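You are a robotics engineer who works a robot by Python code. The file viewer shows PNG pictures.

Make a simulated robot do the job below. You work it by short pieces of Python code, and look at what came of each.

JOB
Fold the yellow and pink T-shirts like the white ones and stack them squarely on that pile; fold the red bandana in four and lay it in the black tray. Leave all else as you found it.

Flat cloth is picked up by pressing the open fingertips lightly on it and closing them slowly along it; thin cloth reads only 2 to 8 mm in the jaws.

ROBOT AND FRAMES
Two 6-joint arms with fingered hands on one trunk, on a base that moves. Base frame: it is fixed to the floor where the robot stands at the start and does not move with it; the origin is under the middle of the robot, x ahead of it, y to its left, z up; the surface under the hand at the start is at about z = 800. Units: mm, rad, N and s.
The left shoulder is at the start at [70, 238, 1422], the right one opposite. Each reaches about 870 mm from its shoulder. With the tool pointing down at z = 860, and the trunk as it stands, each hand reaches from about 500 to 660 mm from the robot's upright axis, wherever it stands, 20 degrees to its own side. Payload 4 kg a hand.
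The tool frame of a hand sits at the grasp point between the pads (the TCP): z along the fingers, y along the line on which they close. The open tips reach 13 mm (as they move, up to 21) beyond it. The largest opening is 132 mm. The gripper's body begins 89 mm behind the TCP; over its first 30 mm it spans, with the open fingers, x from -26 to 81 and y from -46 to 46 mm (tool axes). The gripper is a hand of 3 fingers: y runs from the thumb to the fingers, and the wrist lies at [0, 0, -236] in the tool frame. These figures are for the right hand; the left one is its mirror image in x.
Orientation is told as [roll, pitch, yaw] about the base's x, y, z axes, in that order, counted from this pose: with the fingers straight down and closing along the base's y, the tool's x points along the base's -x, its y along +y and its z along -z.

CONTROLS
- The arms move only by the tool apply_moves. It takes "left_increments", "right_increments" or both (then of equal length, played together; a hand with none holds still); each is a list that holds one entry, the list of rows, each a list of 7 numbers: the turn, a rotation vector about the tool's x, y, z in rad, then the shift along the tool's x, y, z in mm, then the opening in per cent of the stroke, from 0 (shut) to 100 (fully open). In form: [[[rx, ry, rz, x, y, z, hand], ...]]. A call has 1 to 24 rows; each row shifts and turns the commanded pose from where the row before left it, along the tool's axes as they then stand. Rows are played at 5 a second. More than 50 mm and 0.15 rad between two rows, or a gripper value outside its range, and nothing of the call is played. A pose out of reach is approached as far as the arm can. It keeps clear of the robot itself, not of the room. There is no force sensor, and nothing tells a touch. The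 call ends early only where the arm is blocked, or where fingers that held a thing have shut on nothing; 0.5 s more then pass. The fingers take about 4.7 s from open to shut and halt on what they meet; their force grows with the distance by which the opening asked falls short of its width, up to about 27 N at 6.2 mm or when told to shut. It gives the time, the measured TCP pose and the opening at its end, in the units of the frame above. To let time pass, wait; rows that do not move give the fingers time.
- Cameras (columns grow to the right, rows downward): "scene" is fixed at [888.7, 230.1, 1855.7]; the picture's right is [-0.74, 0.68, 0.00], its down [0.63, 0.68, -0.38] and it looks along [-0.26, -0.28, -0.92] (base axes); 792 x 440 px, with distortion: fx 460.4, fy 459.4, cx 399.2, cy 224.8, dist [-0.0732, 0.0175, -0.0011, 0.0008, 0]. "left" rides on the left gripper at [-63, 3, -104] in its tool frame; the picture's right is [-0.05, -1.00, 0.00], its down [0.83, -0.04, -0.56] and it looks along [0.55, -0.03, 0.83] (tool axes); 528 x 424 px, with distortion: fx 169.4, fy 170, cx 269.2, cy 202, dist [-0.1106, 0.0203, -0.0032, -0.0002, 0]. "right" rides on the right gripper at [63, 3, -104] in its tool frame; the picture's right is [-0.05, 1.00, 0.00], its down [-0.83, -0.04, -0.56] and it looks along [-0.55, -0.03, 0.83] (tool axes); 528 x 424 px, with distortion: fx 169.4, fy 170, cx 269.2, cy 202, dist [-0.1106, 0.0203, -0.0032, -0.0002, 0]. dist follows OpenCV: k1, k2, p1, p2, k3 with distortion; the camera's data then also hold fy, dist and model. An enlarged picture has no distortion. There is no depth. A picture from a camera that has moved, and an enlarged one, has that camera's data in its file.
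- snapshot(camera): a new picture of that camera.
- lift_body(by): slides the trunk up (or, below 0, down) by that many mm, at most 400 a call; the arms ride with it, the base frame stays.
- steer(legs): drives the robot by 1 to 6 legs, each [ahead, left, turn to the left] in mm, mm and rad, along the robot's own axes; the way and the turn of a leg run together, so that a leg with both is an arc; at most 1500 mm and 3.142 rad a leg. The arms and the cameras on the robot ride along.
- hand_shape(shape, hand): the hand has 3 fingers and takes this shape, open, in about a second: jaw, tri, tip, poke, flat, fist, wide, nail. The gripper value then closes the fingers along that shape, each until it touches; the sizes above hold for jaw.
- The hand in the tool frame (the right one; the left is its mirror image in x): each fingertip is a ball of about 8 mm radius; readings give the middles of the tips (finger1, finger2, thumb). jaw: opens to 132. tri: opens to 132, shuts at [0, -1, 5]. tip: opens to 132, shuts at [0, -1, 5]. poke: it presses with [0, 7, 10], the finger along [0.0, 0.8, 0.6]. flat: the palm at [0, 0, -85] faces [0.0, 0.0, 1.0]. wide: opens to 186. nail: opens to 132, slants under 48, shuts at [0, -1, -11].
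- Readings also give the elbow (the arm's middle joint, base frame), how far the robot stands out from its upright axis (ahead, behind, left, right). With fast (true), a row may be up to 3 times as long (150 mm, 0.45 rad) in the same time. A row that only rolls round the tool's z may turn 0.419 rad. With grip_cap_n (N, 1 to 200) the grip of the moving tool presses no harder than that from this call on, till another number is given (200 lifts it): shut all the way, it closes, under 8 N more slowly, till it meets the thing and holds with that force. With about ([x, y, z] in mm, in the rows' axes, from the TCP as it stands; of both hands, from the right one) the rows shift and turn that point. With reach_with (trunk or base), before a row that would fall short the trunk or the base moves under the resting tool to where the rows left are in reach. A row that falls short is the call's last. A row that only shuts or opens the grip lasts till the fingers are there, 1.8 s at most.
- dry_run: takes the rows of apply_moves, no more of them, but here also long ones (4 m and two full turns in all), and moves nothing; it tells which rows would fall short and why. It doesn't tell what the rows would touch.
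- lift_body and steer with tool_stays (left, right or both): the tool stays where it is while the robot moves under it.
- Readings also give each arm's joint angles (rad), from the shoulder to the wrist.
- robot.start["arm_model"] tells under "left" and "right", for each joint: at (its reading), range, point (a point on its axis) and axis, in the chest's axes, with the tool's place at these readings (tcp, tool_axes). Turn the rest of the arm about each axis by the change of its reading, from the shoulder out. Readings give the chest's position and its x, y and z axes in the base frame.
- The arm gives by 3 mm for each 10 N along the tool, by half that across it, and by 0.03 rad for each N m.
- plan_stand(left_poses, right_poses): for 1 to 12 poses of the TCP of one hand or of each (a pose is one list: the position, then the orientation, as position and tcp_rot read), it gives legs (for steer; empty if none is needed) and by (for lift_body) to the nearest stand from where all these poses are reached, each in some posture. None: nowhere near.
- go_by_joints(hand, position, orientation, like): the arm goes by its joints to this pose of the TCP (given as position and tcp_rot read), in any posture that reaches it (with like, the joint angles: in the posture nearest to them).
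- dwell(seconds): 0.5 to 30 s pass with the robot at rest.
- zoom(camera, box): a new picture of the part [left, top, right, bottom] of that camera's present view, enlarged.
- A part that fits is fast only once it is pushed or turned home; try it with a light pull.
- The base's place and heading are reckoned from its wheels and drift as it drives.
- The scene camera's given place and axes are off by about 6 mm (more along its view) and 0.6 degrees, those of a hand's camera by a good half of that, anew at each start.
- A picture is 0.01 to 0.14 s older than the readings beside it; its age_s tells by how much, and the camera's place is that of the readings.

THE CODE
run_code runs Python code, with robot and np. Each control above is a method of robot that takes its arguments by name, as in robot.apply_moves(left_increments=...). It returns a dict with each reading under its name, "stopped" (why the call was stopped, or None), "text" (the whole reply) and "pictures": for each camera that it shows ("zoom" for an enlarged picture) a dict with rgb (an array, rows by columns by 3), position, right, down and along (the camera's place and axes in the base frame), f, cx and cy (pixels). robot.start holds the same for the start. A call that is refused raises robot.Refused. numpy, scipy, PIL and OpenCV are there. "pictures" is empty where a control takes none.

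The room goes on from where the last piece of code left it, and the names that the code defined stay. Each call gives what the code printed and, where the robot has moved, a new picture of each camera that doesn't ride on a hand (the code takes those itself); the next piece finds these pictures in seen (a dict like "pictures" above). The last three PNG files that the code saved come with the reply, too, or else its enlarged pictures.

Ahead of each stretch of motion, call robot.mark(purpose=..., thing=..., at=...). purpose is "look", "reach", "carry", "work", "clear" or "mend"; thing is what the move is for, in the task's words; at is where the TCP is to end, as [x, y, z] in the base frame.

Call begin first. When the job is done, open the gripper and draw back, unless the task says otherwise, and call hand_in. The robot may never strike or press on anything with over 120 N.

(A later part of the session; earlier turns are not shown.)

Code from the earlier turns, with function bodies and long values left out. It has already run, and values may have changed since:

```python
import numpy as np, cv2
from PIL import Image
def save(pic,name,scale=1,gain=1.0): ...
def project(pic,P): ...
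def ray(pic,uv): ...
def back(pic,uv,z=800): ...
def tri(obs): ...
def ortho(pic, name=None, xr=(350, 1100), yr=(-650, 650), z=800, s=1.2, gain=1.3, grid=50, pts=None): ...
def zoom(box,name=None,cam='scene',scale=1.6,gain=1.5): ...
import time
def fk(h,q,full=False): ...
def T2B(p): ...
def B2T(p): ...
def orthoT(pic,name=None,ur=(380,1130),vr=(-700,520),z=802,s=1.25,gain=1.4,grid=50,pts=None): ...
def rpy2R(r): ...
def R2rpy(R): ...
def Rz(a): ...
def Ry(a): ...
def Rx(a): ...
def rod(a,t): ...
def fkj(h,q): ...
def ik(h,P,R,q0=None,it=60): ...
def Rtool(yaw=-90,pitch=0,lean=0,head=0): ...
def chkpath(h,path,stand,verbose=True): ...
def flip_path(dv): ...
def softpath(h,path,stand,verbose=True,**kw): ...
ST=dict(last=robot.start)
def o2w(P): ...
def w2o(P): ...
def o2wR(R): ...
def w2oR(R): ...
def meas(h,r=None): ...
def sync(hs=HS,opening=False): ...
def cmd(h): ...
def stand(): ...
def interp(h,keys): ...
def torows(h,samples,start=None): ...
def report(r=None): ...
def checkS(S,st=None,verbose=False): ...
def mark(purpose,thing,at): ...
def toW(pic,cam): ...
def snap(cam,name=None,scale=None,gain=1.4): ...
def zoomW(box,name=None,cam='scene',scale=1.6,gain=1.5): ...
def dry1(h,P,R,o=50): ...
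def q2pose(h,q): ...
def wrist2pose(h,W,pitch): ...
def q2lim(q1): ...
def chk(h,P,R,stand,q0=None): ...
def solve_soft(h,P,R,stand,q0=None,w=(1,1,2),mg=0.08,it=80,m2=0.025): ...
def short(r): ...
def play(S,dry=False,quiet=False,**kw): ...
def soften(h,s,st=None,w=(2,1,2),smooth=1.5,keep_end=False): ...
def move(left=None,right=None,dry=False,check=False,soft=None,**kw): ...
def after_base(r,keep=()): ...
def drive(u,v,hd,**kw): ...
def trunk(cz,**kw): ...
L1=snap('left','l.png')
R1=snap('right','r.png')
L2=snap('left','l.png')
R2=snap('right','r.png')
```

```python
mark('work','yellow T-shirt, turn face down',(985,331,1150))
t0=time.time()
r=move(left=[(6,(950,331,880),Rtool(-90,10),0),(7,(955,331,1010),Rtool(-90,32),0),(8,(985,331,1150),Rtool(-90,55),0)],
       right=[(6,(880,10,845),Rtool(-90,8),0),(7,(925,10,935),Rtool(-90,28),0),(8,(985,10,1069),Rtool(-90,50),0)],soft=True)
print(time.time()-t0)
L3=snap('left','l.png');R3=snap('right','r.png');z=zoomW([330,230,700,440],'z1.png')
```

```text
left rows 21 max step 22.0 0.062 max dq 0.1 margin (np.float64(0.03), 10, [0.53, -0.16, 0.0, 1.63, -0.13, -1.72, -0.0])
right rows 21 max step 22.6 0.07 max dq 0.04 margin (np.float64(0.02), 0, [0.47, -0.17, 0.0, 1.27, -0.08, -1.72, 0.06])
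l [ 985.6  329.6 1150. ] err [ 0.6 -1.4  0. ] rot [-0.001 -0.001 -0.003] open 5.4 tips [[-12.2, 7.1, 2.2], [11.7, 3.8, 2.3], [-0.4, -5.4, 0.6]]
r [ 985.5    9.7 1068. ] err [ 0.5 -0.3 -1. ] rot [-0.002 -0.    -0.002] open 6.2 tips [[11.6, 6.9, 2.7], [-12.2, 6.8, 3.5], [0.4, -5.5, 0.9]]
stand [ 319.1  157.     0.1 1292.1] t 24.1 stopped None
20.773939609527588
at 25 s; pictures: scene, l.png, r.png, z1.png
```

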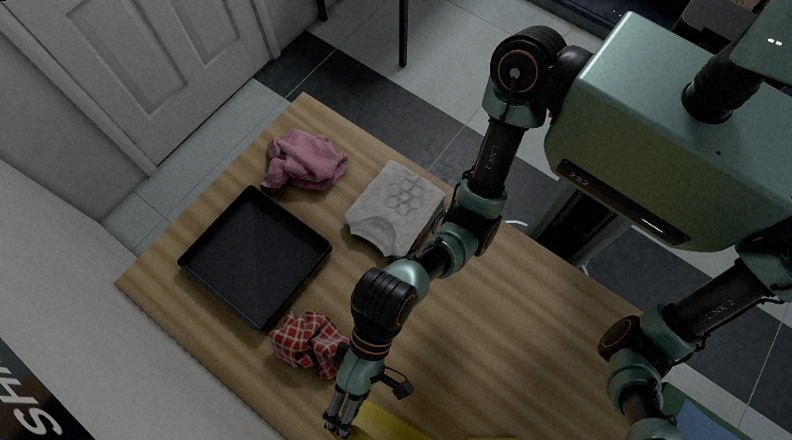

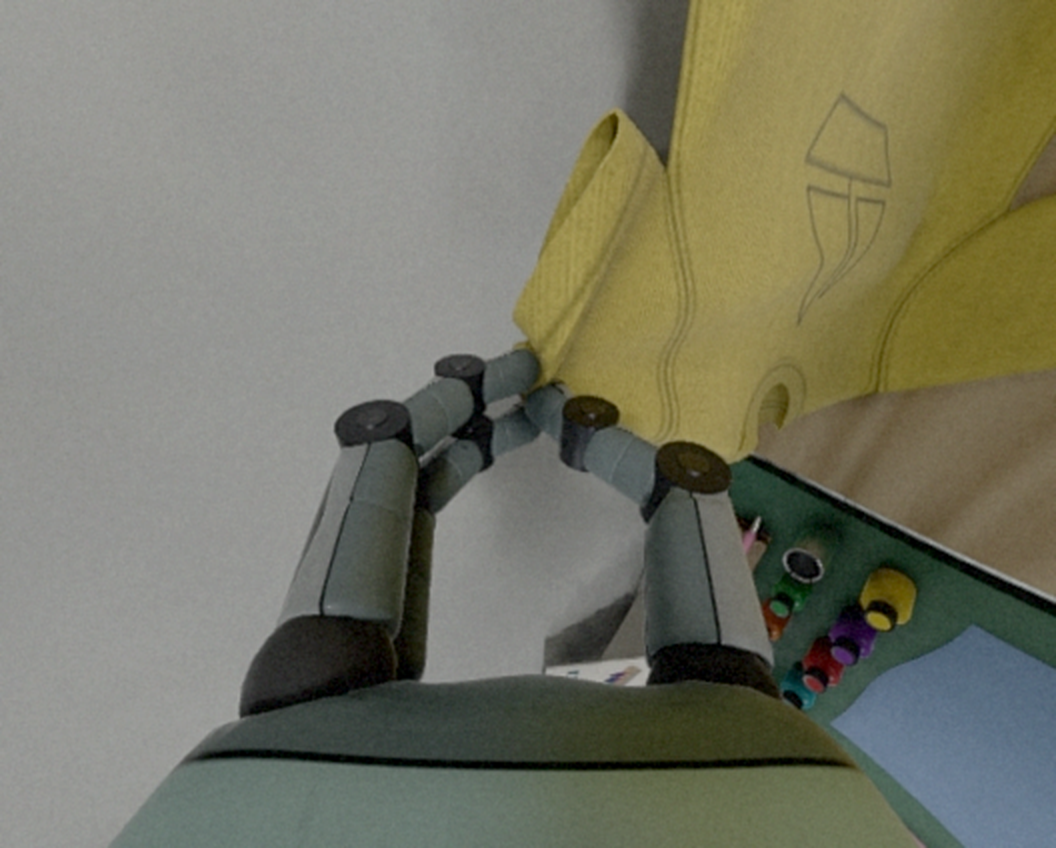

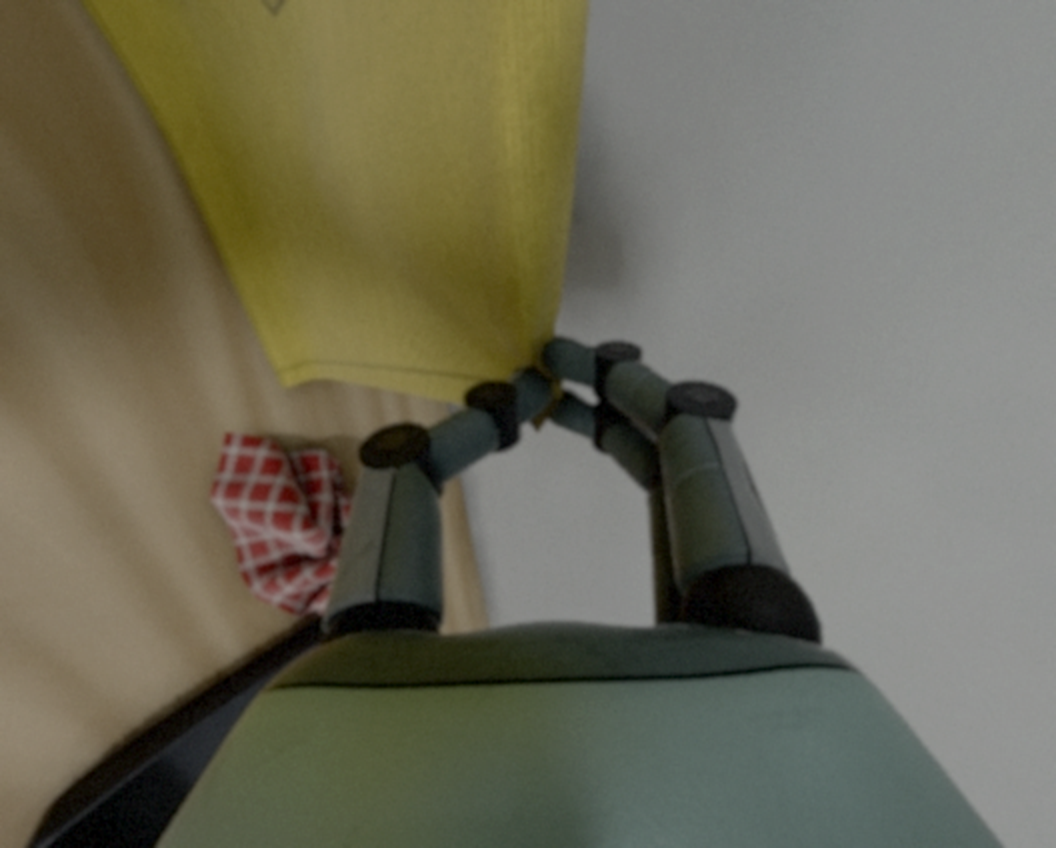

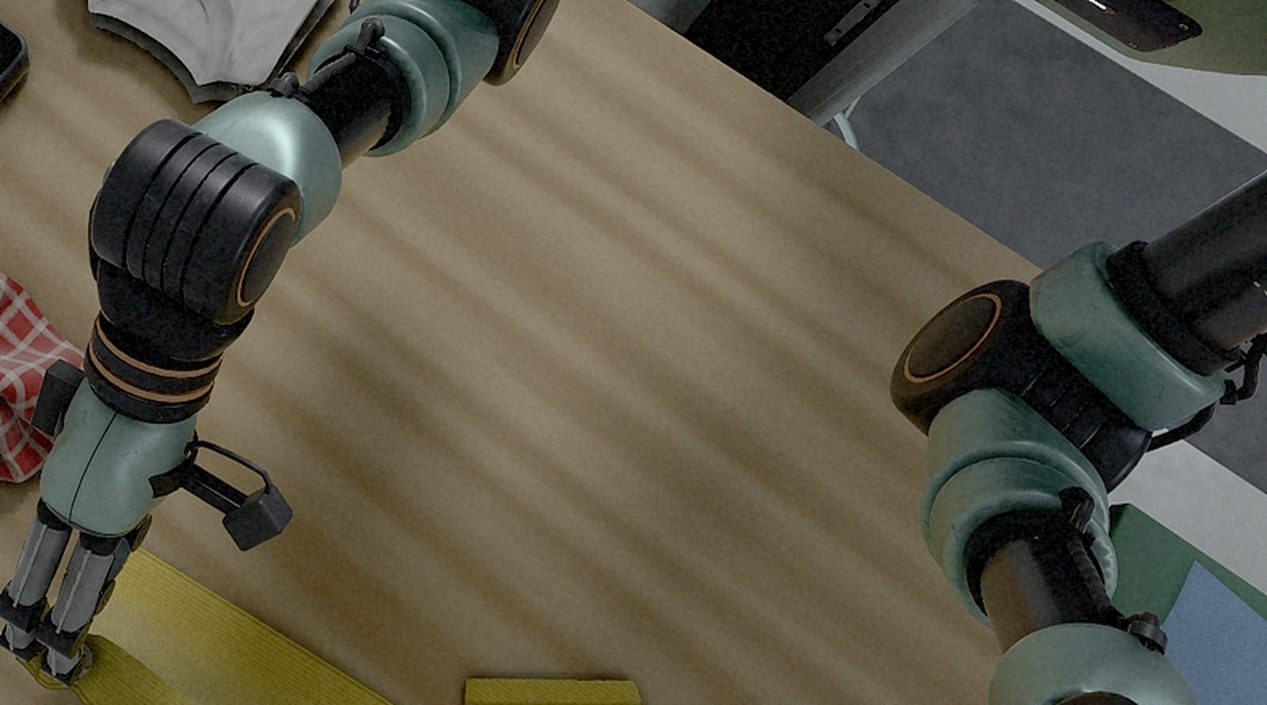

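```python
r=trunk(1447)
L3=snap('left','l.png');R3=snap('right','r.png')
```

```text
l [ 985.3  330.6 1303.5] err [0. 0. 0.] rot [0. 0. 0.] open 5.4 tips [[-12.2, 7.1, 2.2], [11.7, 3.8, 2.3], [-0.4, -5.4, 0.6]]
r [ 985.7   10.2 1222. ] err [0. 0. 0.] rot [0. 0. 0.] open 6.2 tips [[11.6, 6.9, 2.7], [-12.2, 6.8, 3.5], [0.4, -5.5, 0.9]]
stand [ 319.1  157.     0.1 1447.2] t 27.2 stopped None
at 28 s; pictures: scene, l.png, r.png
```

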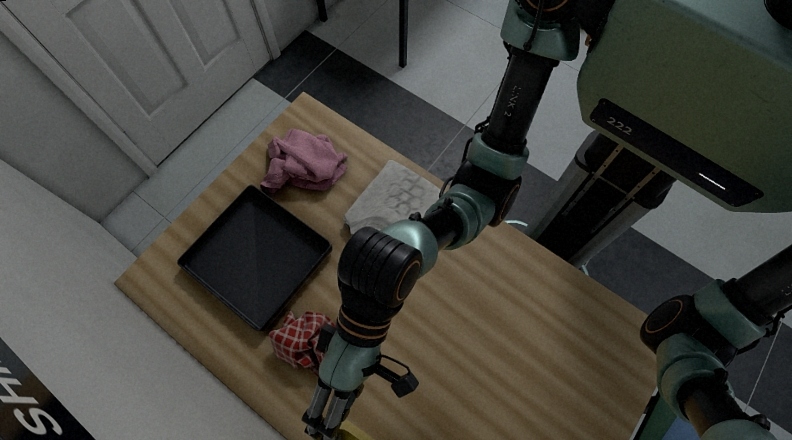

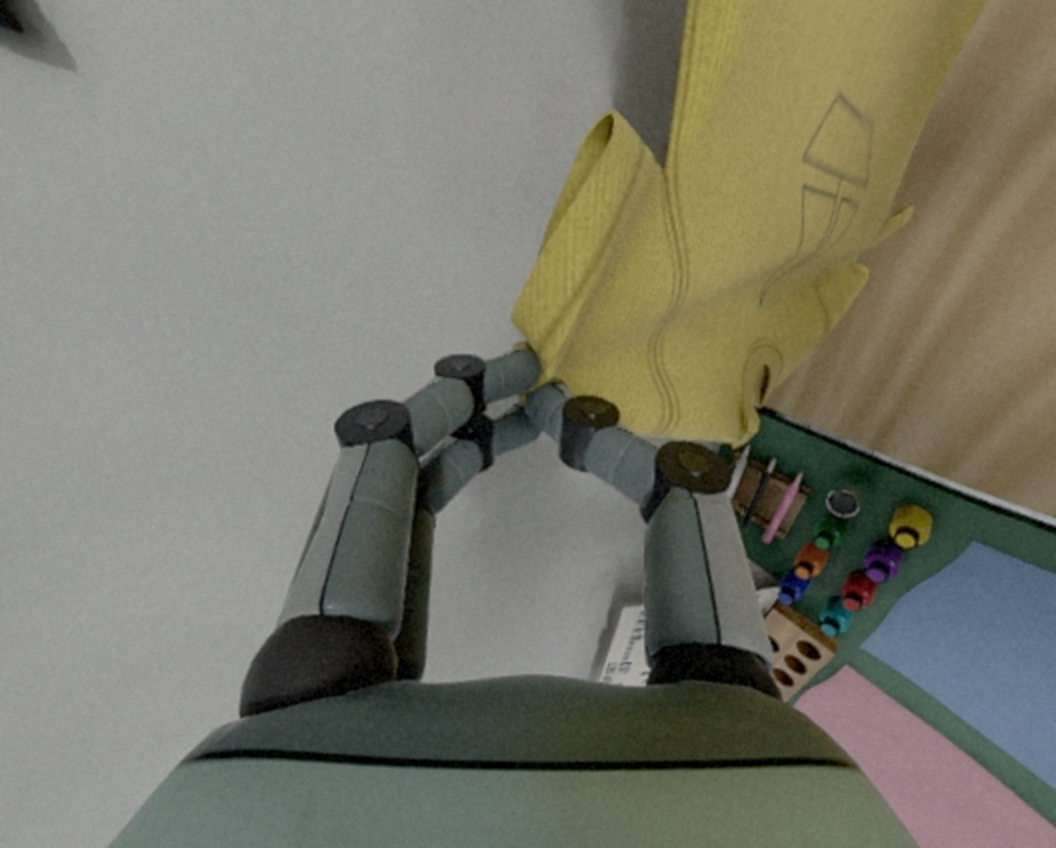

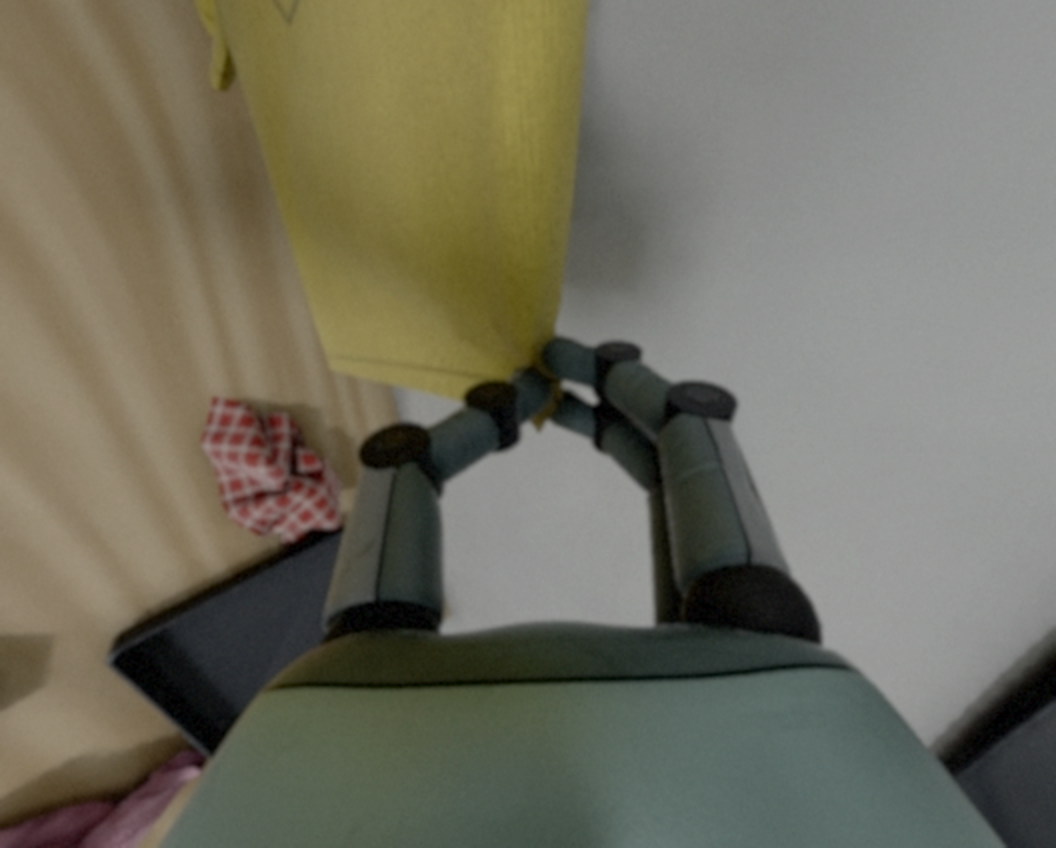

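```python
z=zoomW([340,60,500,240],'z1.png',cam='left');z2=zoomW([60,0,240,200],'z2.png',cam='right')
for uv in ([912,210],[866,266],[740,445]):
    d=ray(L3,np.array(uv)/2)[0]; o=L3['position']
    print(uv,[np.round(o+d*(zz-o[2])/d[2]).tolist() for zz in (810,860,910,1000,1100)])
d=ray(R3,np.array([220,88])/2)[0]; o=R3['position'];print([np.round(o+d*(zz-o[2])/d[2]).tolist() for zz in (810,860,910)])
```

```text
[912, 210] [[973.0, 222.0, 810.0], [966.0, 227.0, 860.0], [959.0, 232.0, 910.0], [948.0, 241.0, 1000.0], [934.0, 251.0, 1100.0]]
[866, 266] [[993.0, 283.0, 810.0], [984.0, 283.0, 860.0], [976.0, 282.0, 910.0], [961.0, 281.0, 1000.0], [944.0, 280.0, 1100.0]]
[740, 445] [[1060.0, 582.0, 810.0], [1046.0, 555.0, 860.0], [1031.0, 528.0, 910.0], [1005.0, 479.0, 1000.0], [977.0, 424.0, 1100.0]]
[[986.0, 251.0, 810.0], [977.0, 230.0, 860.0], [968.0, 210.0, 910.0]]
at 30 s; pictures: z1.png, z2.png
```

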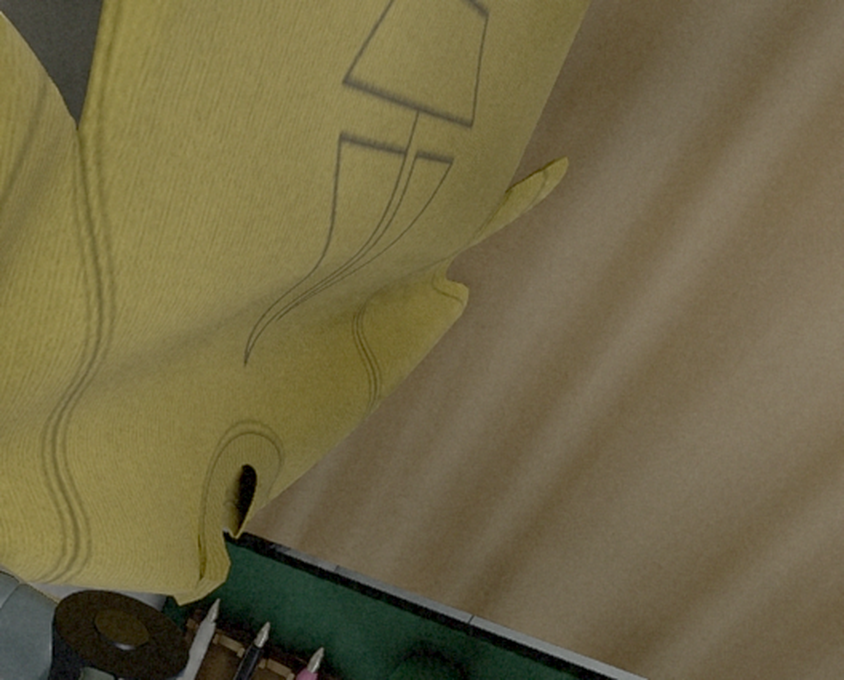

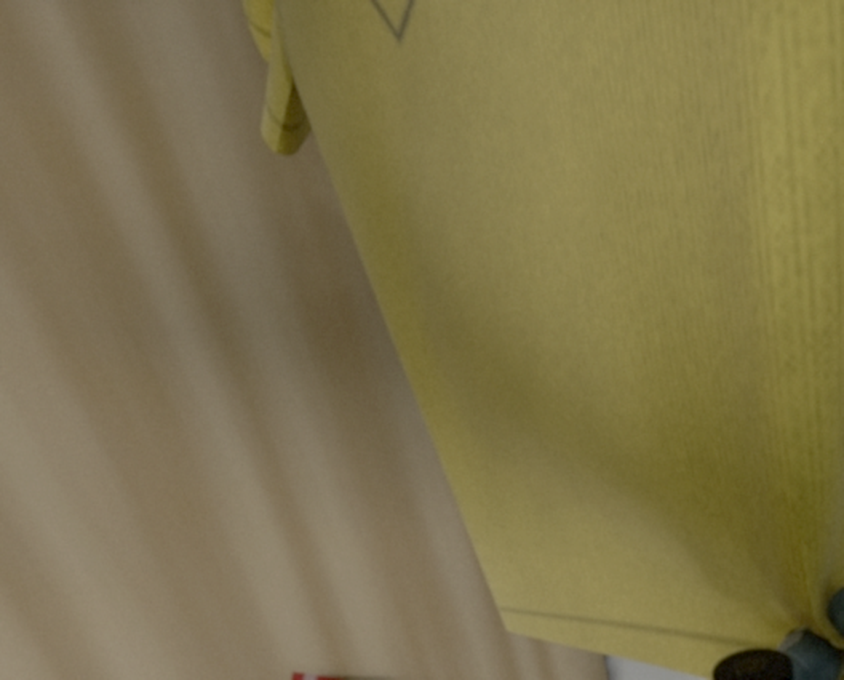

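```python
mark('work','yellow T-shirt, lay face down',(750,333,1075))
r=move(left=[(5,(945,332,1275),Rtool(-90,50),0),(7,(860,333,1195),Rtool(-90,40),0),(10,(750,333,1075),Rtool(-90,22),0)],
       right=[(5,(945,9,1200),Rtool(-90,45),0),(7,(860,8,1122),Rtool(-90,35),0),(10,(750,8,996),Rtool(-90,15),0)],soft=True)
L3=snap('left','l.png');R3=snap('right','r.png');z=zoomW([330,230,700,440],'z1.png')
```

```text
left rows 22 max step 20.0 0.039 max dq 0.04 margin (np.float64(0.03), 8, [0.35, -0.13, 0.0, 2.17, 0.05, -1.75, -0.05])
right rows 22 max step 20.6 0.043 max dq 0.04 margin (np.float64(0.02), 4, [0.39, -0.15, 0.0, 1.95, 0.09, -1.58, -0.06])
l [ 749.3  333.8 1076.2] err [-0.7  0.8  1.2] rot [0.003 0.006 0.002] open 5.4 tips [[-12.2, 7.1, 2.2], [11.7, 3.8, 2.3], [0.3, -4.1, 0.9]]
r [749.5   8.5 996.9] err [-0.5  0.5  0.9] rot [-0.002 -0.004  0.002] open 6.2 tips [[11.6, 6.9, 2.7], [-12.2, 6.8, 3.5], [0.4, -5.5, 0.9]]
stand [ 319.1  157.     0.1 1447.2] t 35.3 stopped None
at 36 s; pictures: scene, l.png, r.png, z1.png
```

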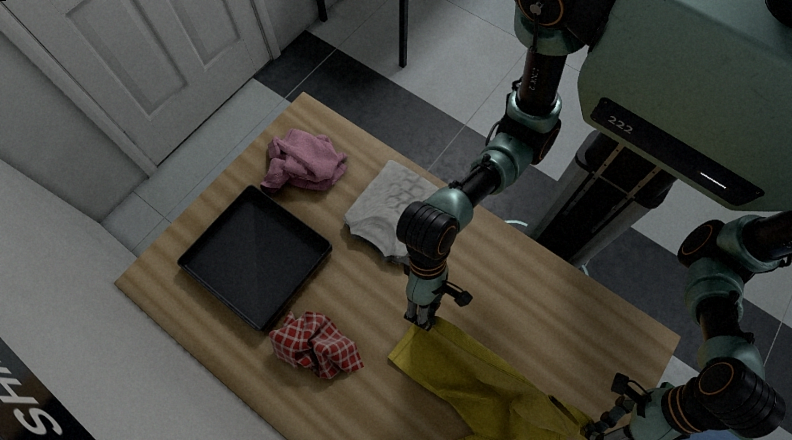

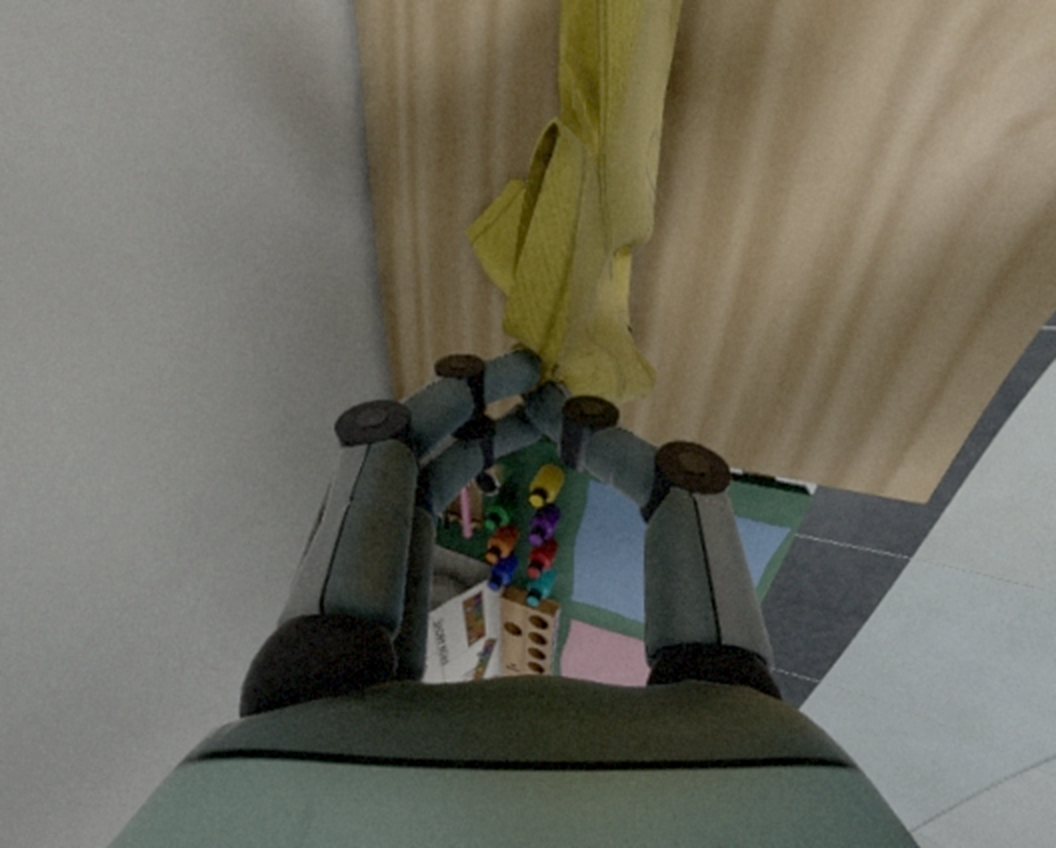

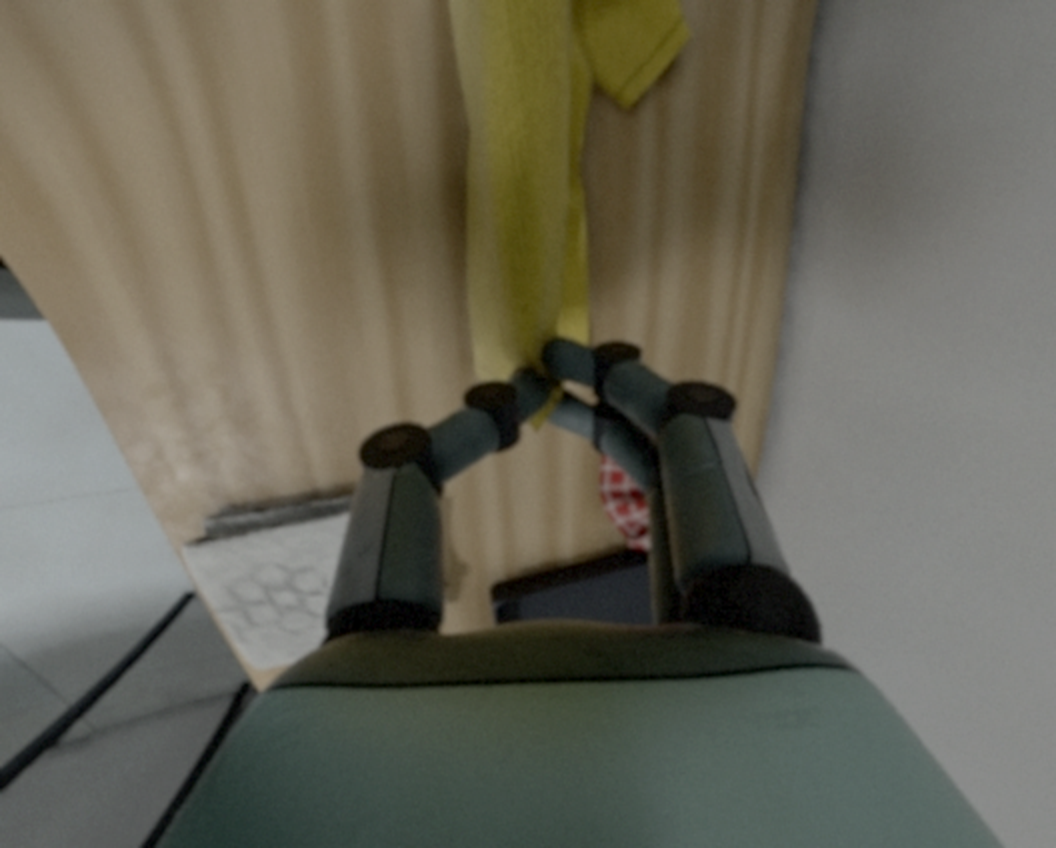

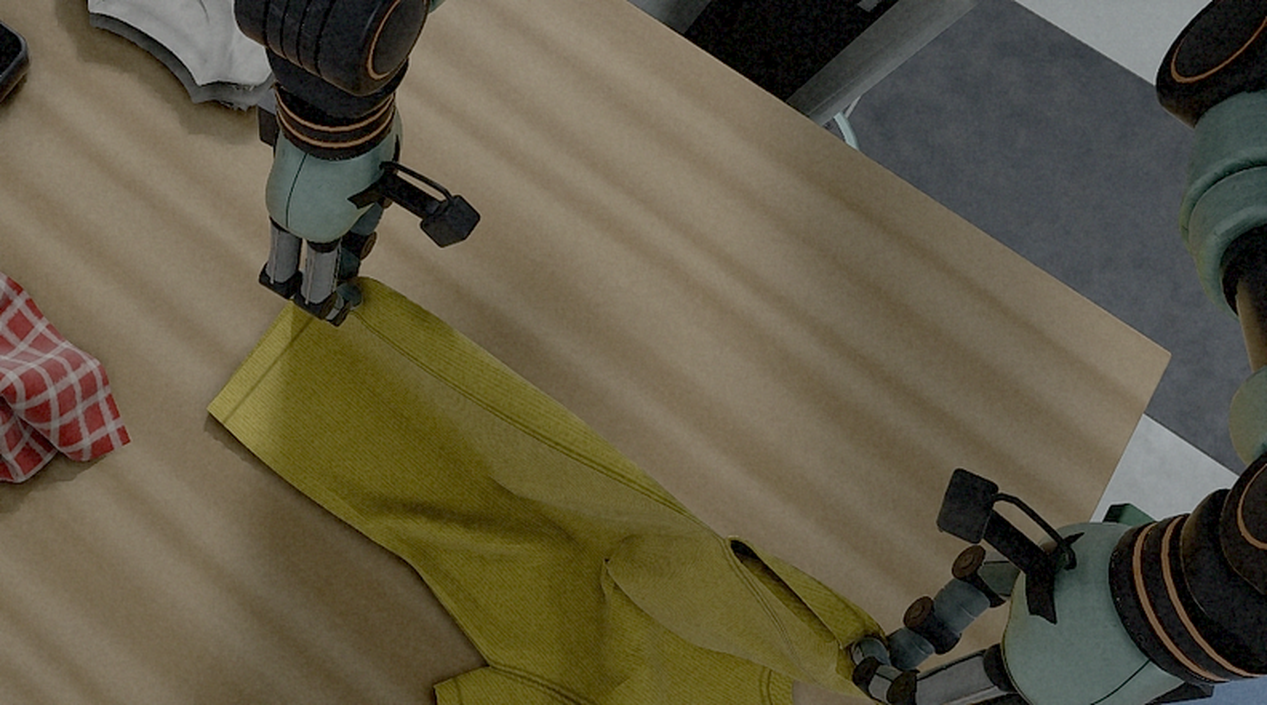

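```python
Sx=toW(seen['scene'],'scene')
a=ortho(z,None,xr=(500,1000),yr=(-100,500),z=803,s=1.1,gain=1.5);b=ortho(L3,None,xr=(500,1000),yr=(-100,500),z=803,s=1.1,gain=1.4);c_=ortho(R3,None,xr=(500,1000),yr=(-100,500),z=803,s=1.1,gain=1.4)
Image.fromarray(np.vstack([np.hstack([a,b]),np.hstack([c_,c_*0])])).save('o.png')
z2=zoomW([220,60,360,220],'z2.png',cam='left')
```

```text
at 36 s; pictures: o.png, z2.png
```

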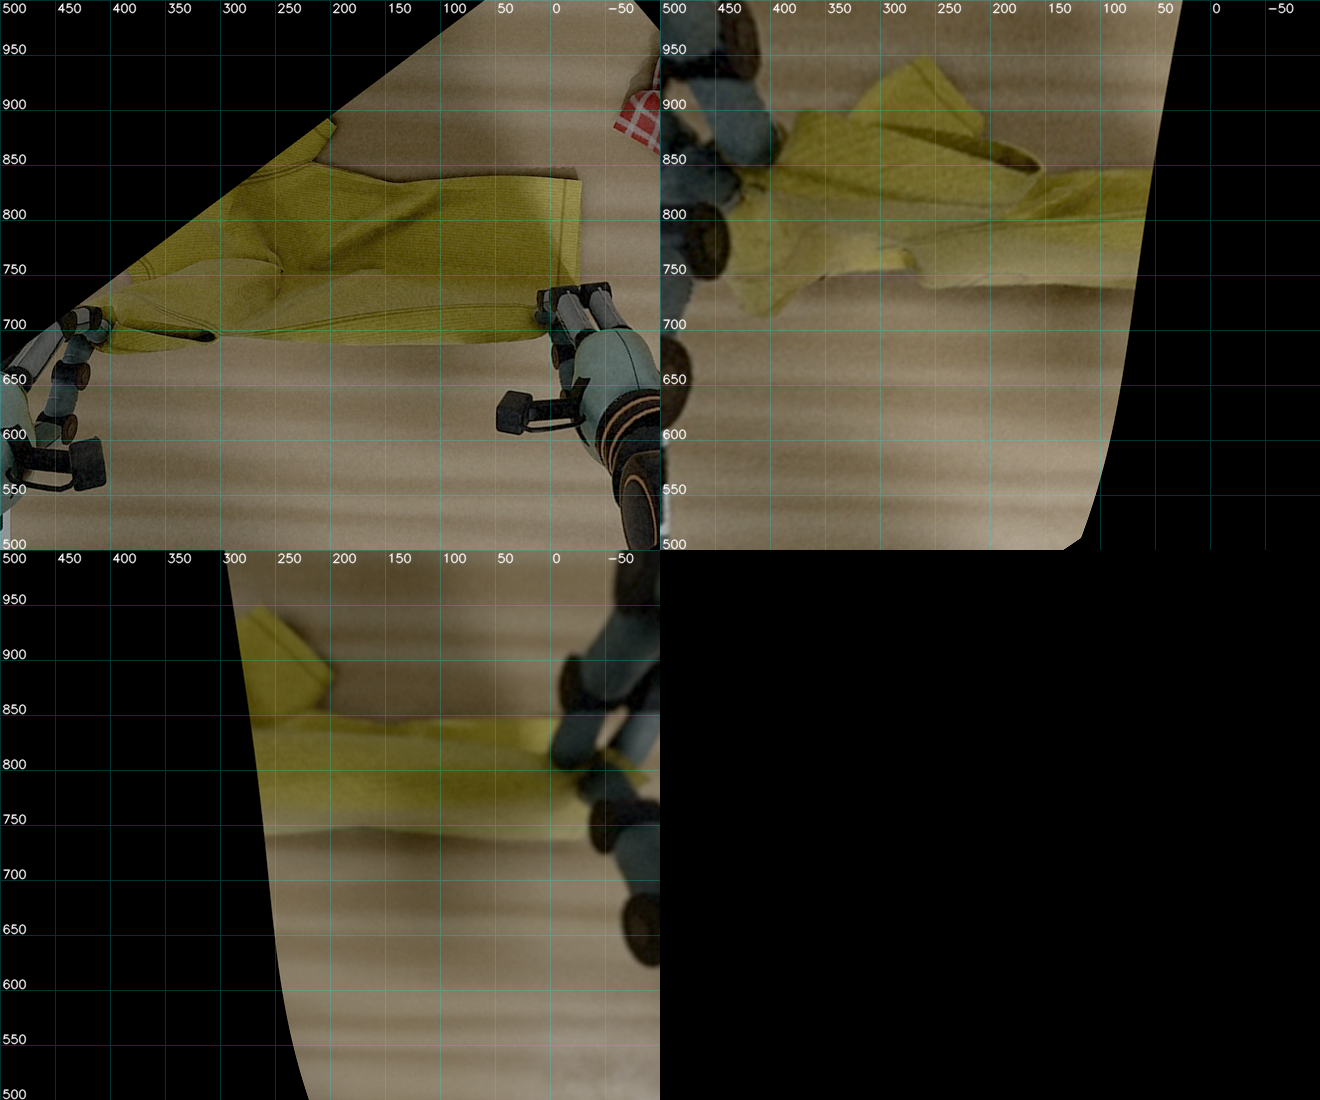

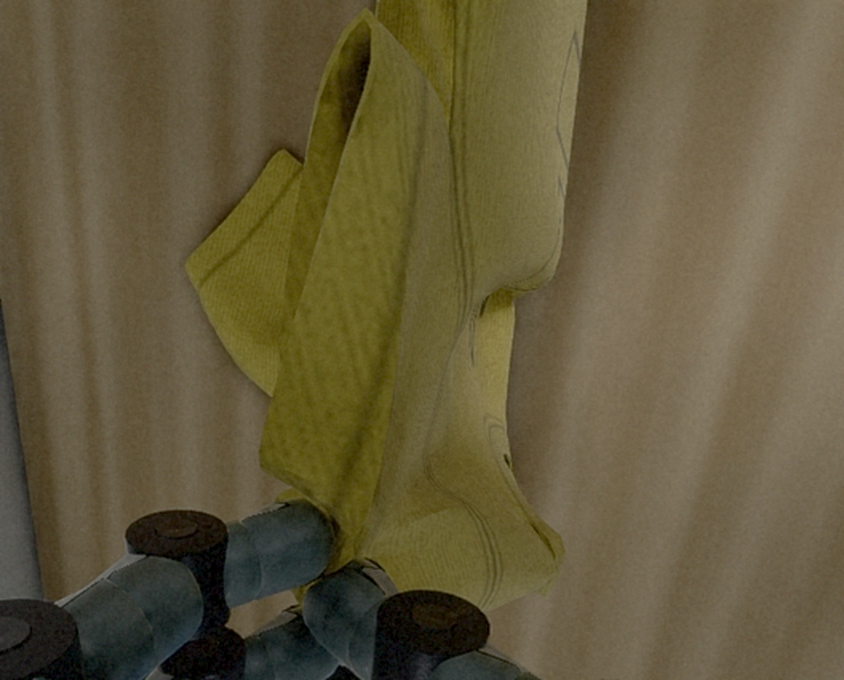

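```python
mark('work','yellow T-shirt, lay face down',(630,302,965))
r=move(left=[(6,(690,315,1025),Rtool(-90,12),0),(7,(630,302,965),Rtool(-90,3),0)],
       right=[(6,(690,-11,946),Rtool(-90,7),0),(7,(630,-25,886),Rtool(-90,0),0)],soft=True)
def views(xr=(450,1000),yr=(-120,480),s=1.1,z=803,box=(330,230,700,440),raw=True):
    global Lx,Rx_,Zx
    Lx=snap('left','l.png' if raw else None);Rx_=snap('right');Zx=zoomW(box,'z1.png')
    a,b,c=[ortho(pc,None,xr=xr,yr=yr,z=z,s=s,gain=1.5) for pc in (Zx,Lx,Rx_)]
    rr=cv2.resize(Rx_['rgb'],(a.shape[1],a.shape[0])); rr=np.clip(255*(rr/255.)**(1/1.4),0,255).astype(np.uint8)
    Image.fromarray(np.vstack([np.hstack([a,b]),np.hstack([c,rr])])).save('o.png')
views()
```

```text
left rows 13 max step 15.9 0.037 max dq 0.03 margin (np.float64(0.01), 4, [-0.19, -0.15, 0.0, 2.27, 0.11, -1.87, -0.03])
right rows 13 max step 15.9 0.038 max dq 0.03 margin (np.float64(0.02), 5, [-0.22, -0.14, 0.0, 2.03, 0.04, -1.7, -0.04])
l [629.6 302.5 966.2] err [-0.4  0.5  1.2] rot [0.002 0.002 0.001] open 3.8 tips [[-12.2, 7.1, 2.2], [11.5, 3.4, 1.3], [0.3, -4.1, 0.9]]
r [629.6 -25.2 886.9] err [-0.4 -0.2  0.9] rot [-0.     0.004  0.004] open 6.2 tips [[11.6, 6.9, 2.7], [-12.2, 6.8, 3.5], [0.4, -5.5, 0.9]]
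stand [ 319.1  157.     0.1 1447.2] t 39.7 stopped None
at 40 s; pictures: scene, l.png, z1.png, o.png
```

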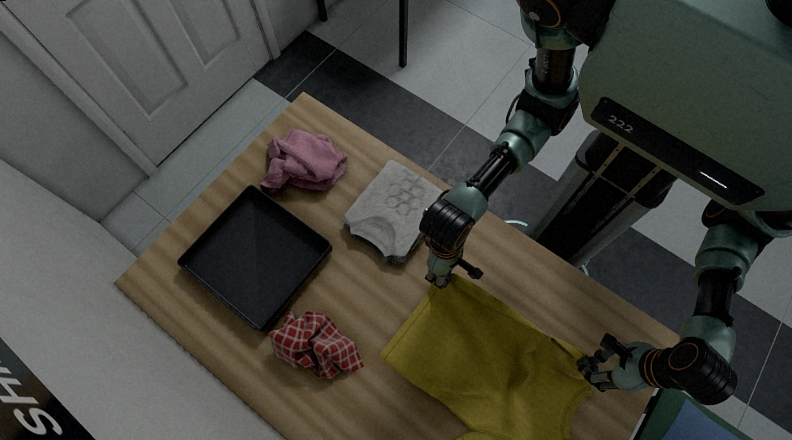

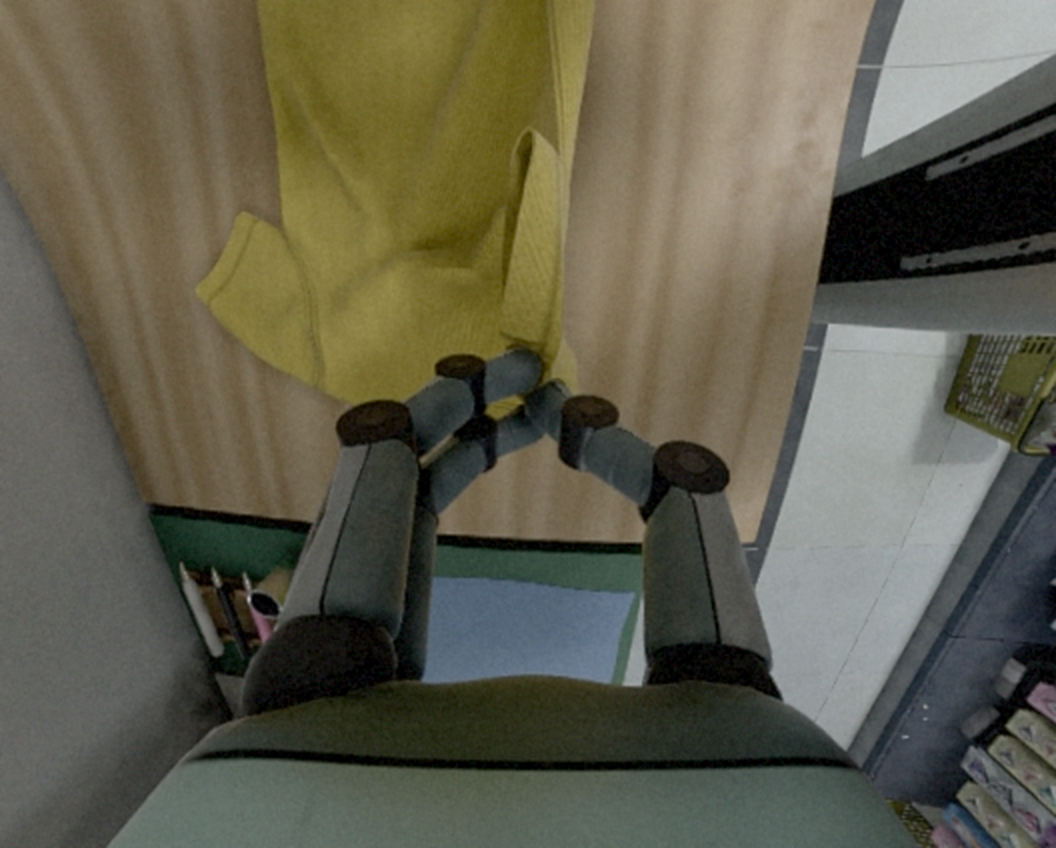

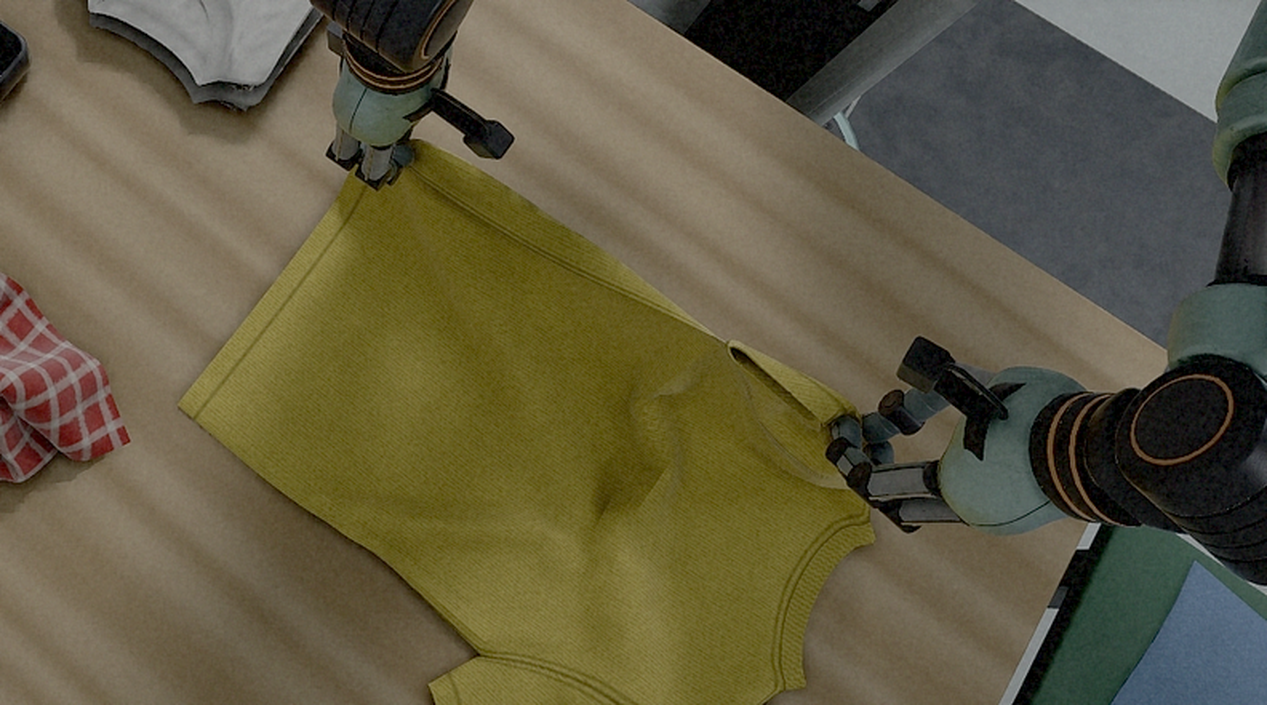

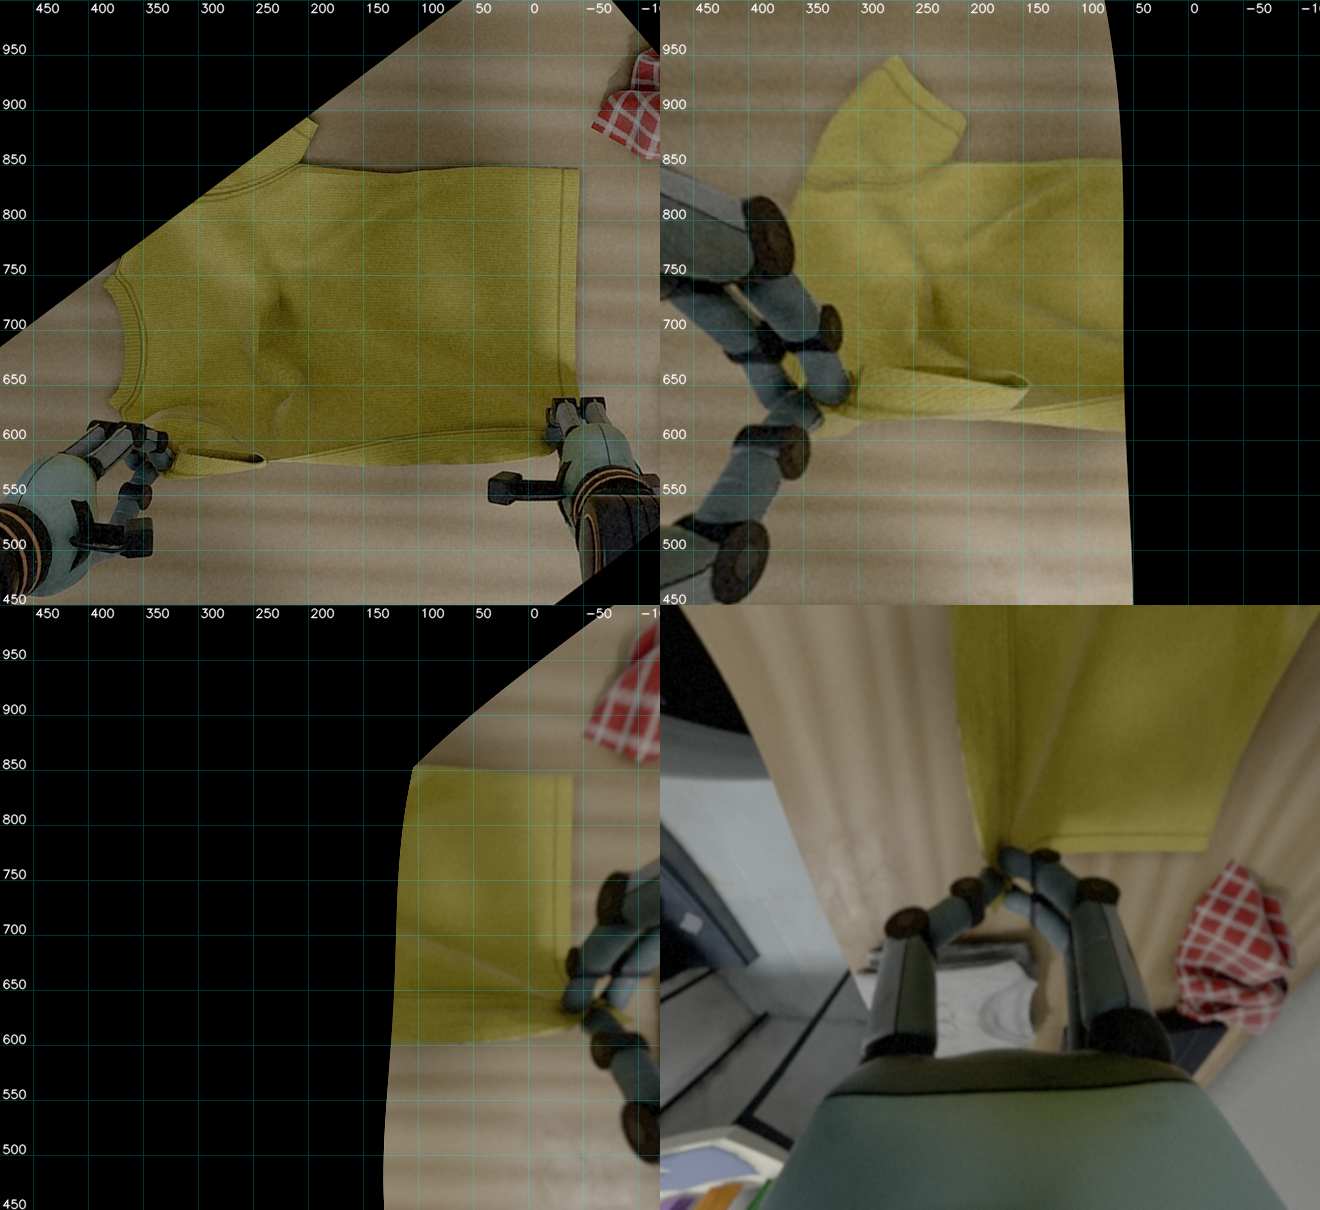

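```python
z=zoomW([375,255,500,385],'z1.png',gain=1.8);z2=zoomW([500,320,630,420],'z2.png',gain=1.8);z3=zoomW([190,40,360,230],'z3.png',cam='right',gain=1.6)
```

```text
at 40 s; pictures: z1.png, z2.png, z3.png
```

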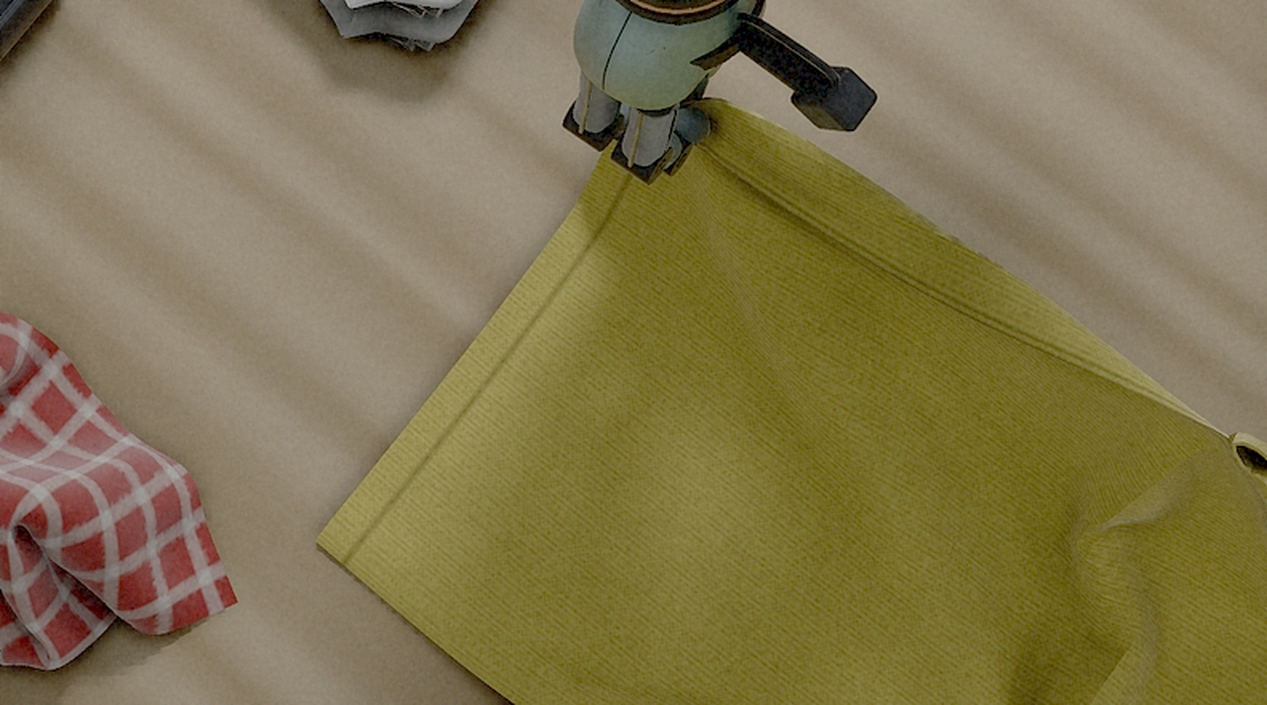

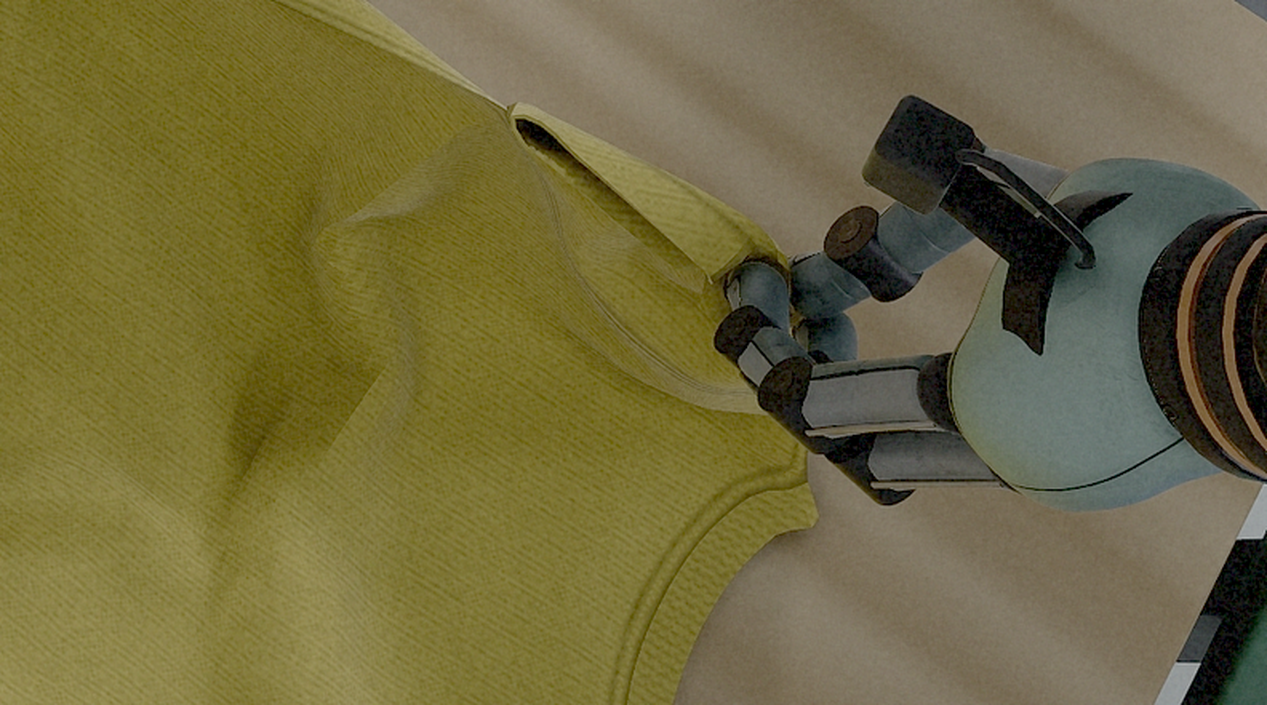

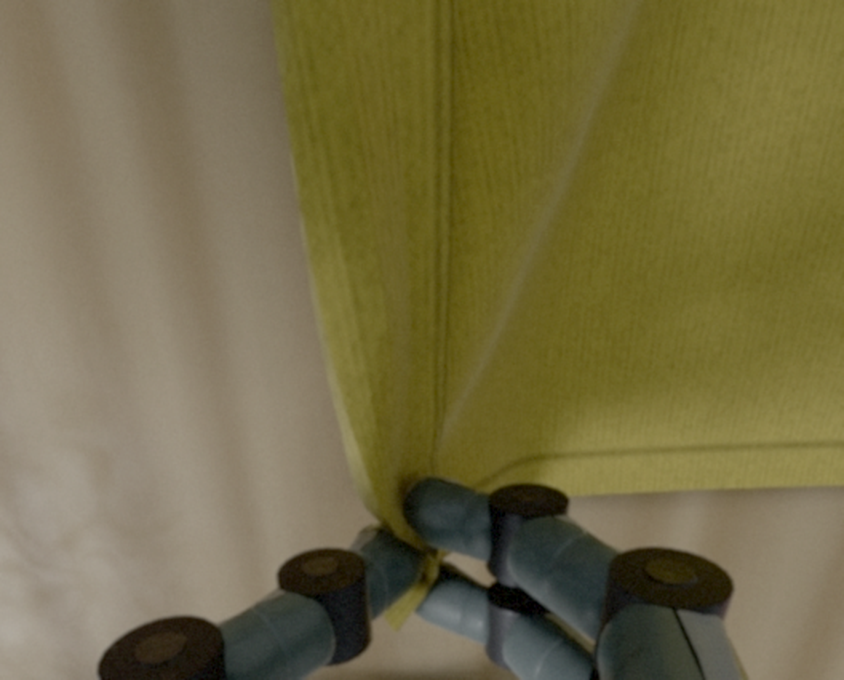

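```python
mark('work','yellow T-shirt, fold first side in',(705,308,840))
r=move(left=[(5,(650,306,925),Rtool(-90,-5),0),(5,(685,308,875),Rtool(-90,-15),0),(5,(705,308,840),Rtool(-90,-22),0)],
       right=[(5,(632,-25,868),Rtool(-90,-5),0),(5,(643,-25,848),Rtool(-90,-15),0),(5,(655,-25,832),Rtool(-90,-22),0)],soft=True)
views()
```

```text
left rows 15 max step 13.3 0.044 max dq 0.09 margin (np.float64(0.01), 4, [-0.2, -0.15, 0.0, 1.94, 0.08, -1.84, 0.0])
right rows 15 max step 4.9 0.04 max dq 0.06 margin (np.float64(0.03), 6, [-0.2, -0.13, 0.0, 1.74, -0.06, -1.7, -0.01])
l [704.7 309.  841.2] err [-0.3  1.   1.2] rot [0.006 0.001 0.003] open 0.0 tips [[-11.8, 6.3, 4.6], [12.0, -4.3, 0.7], [-0.2, -1.6, 0.7]]
r [654.7 -25.  833.1] err [-0.3  0.   1.1] rot [-0.003 -0.003  0.002] open 5.9 tips [[11.6, 6.9, 2.7], [-12.2, 6.8, 3.5], [0.4, -5.5, 0.9]]
stand [ 319.1  157.     0.1 1447.2] t 43.3 stopped None
at 43 s; pictures: scene, l.png, z1.png, o.png
```

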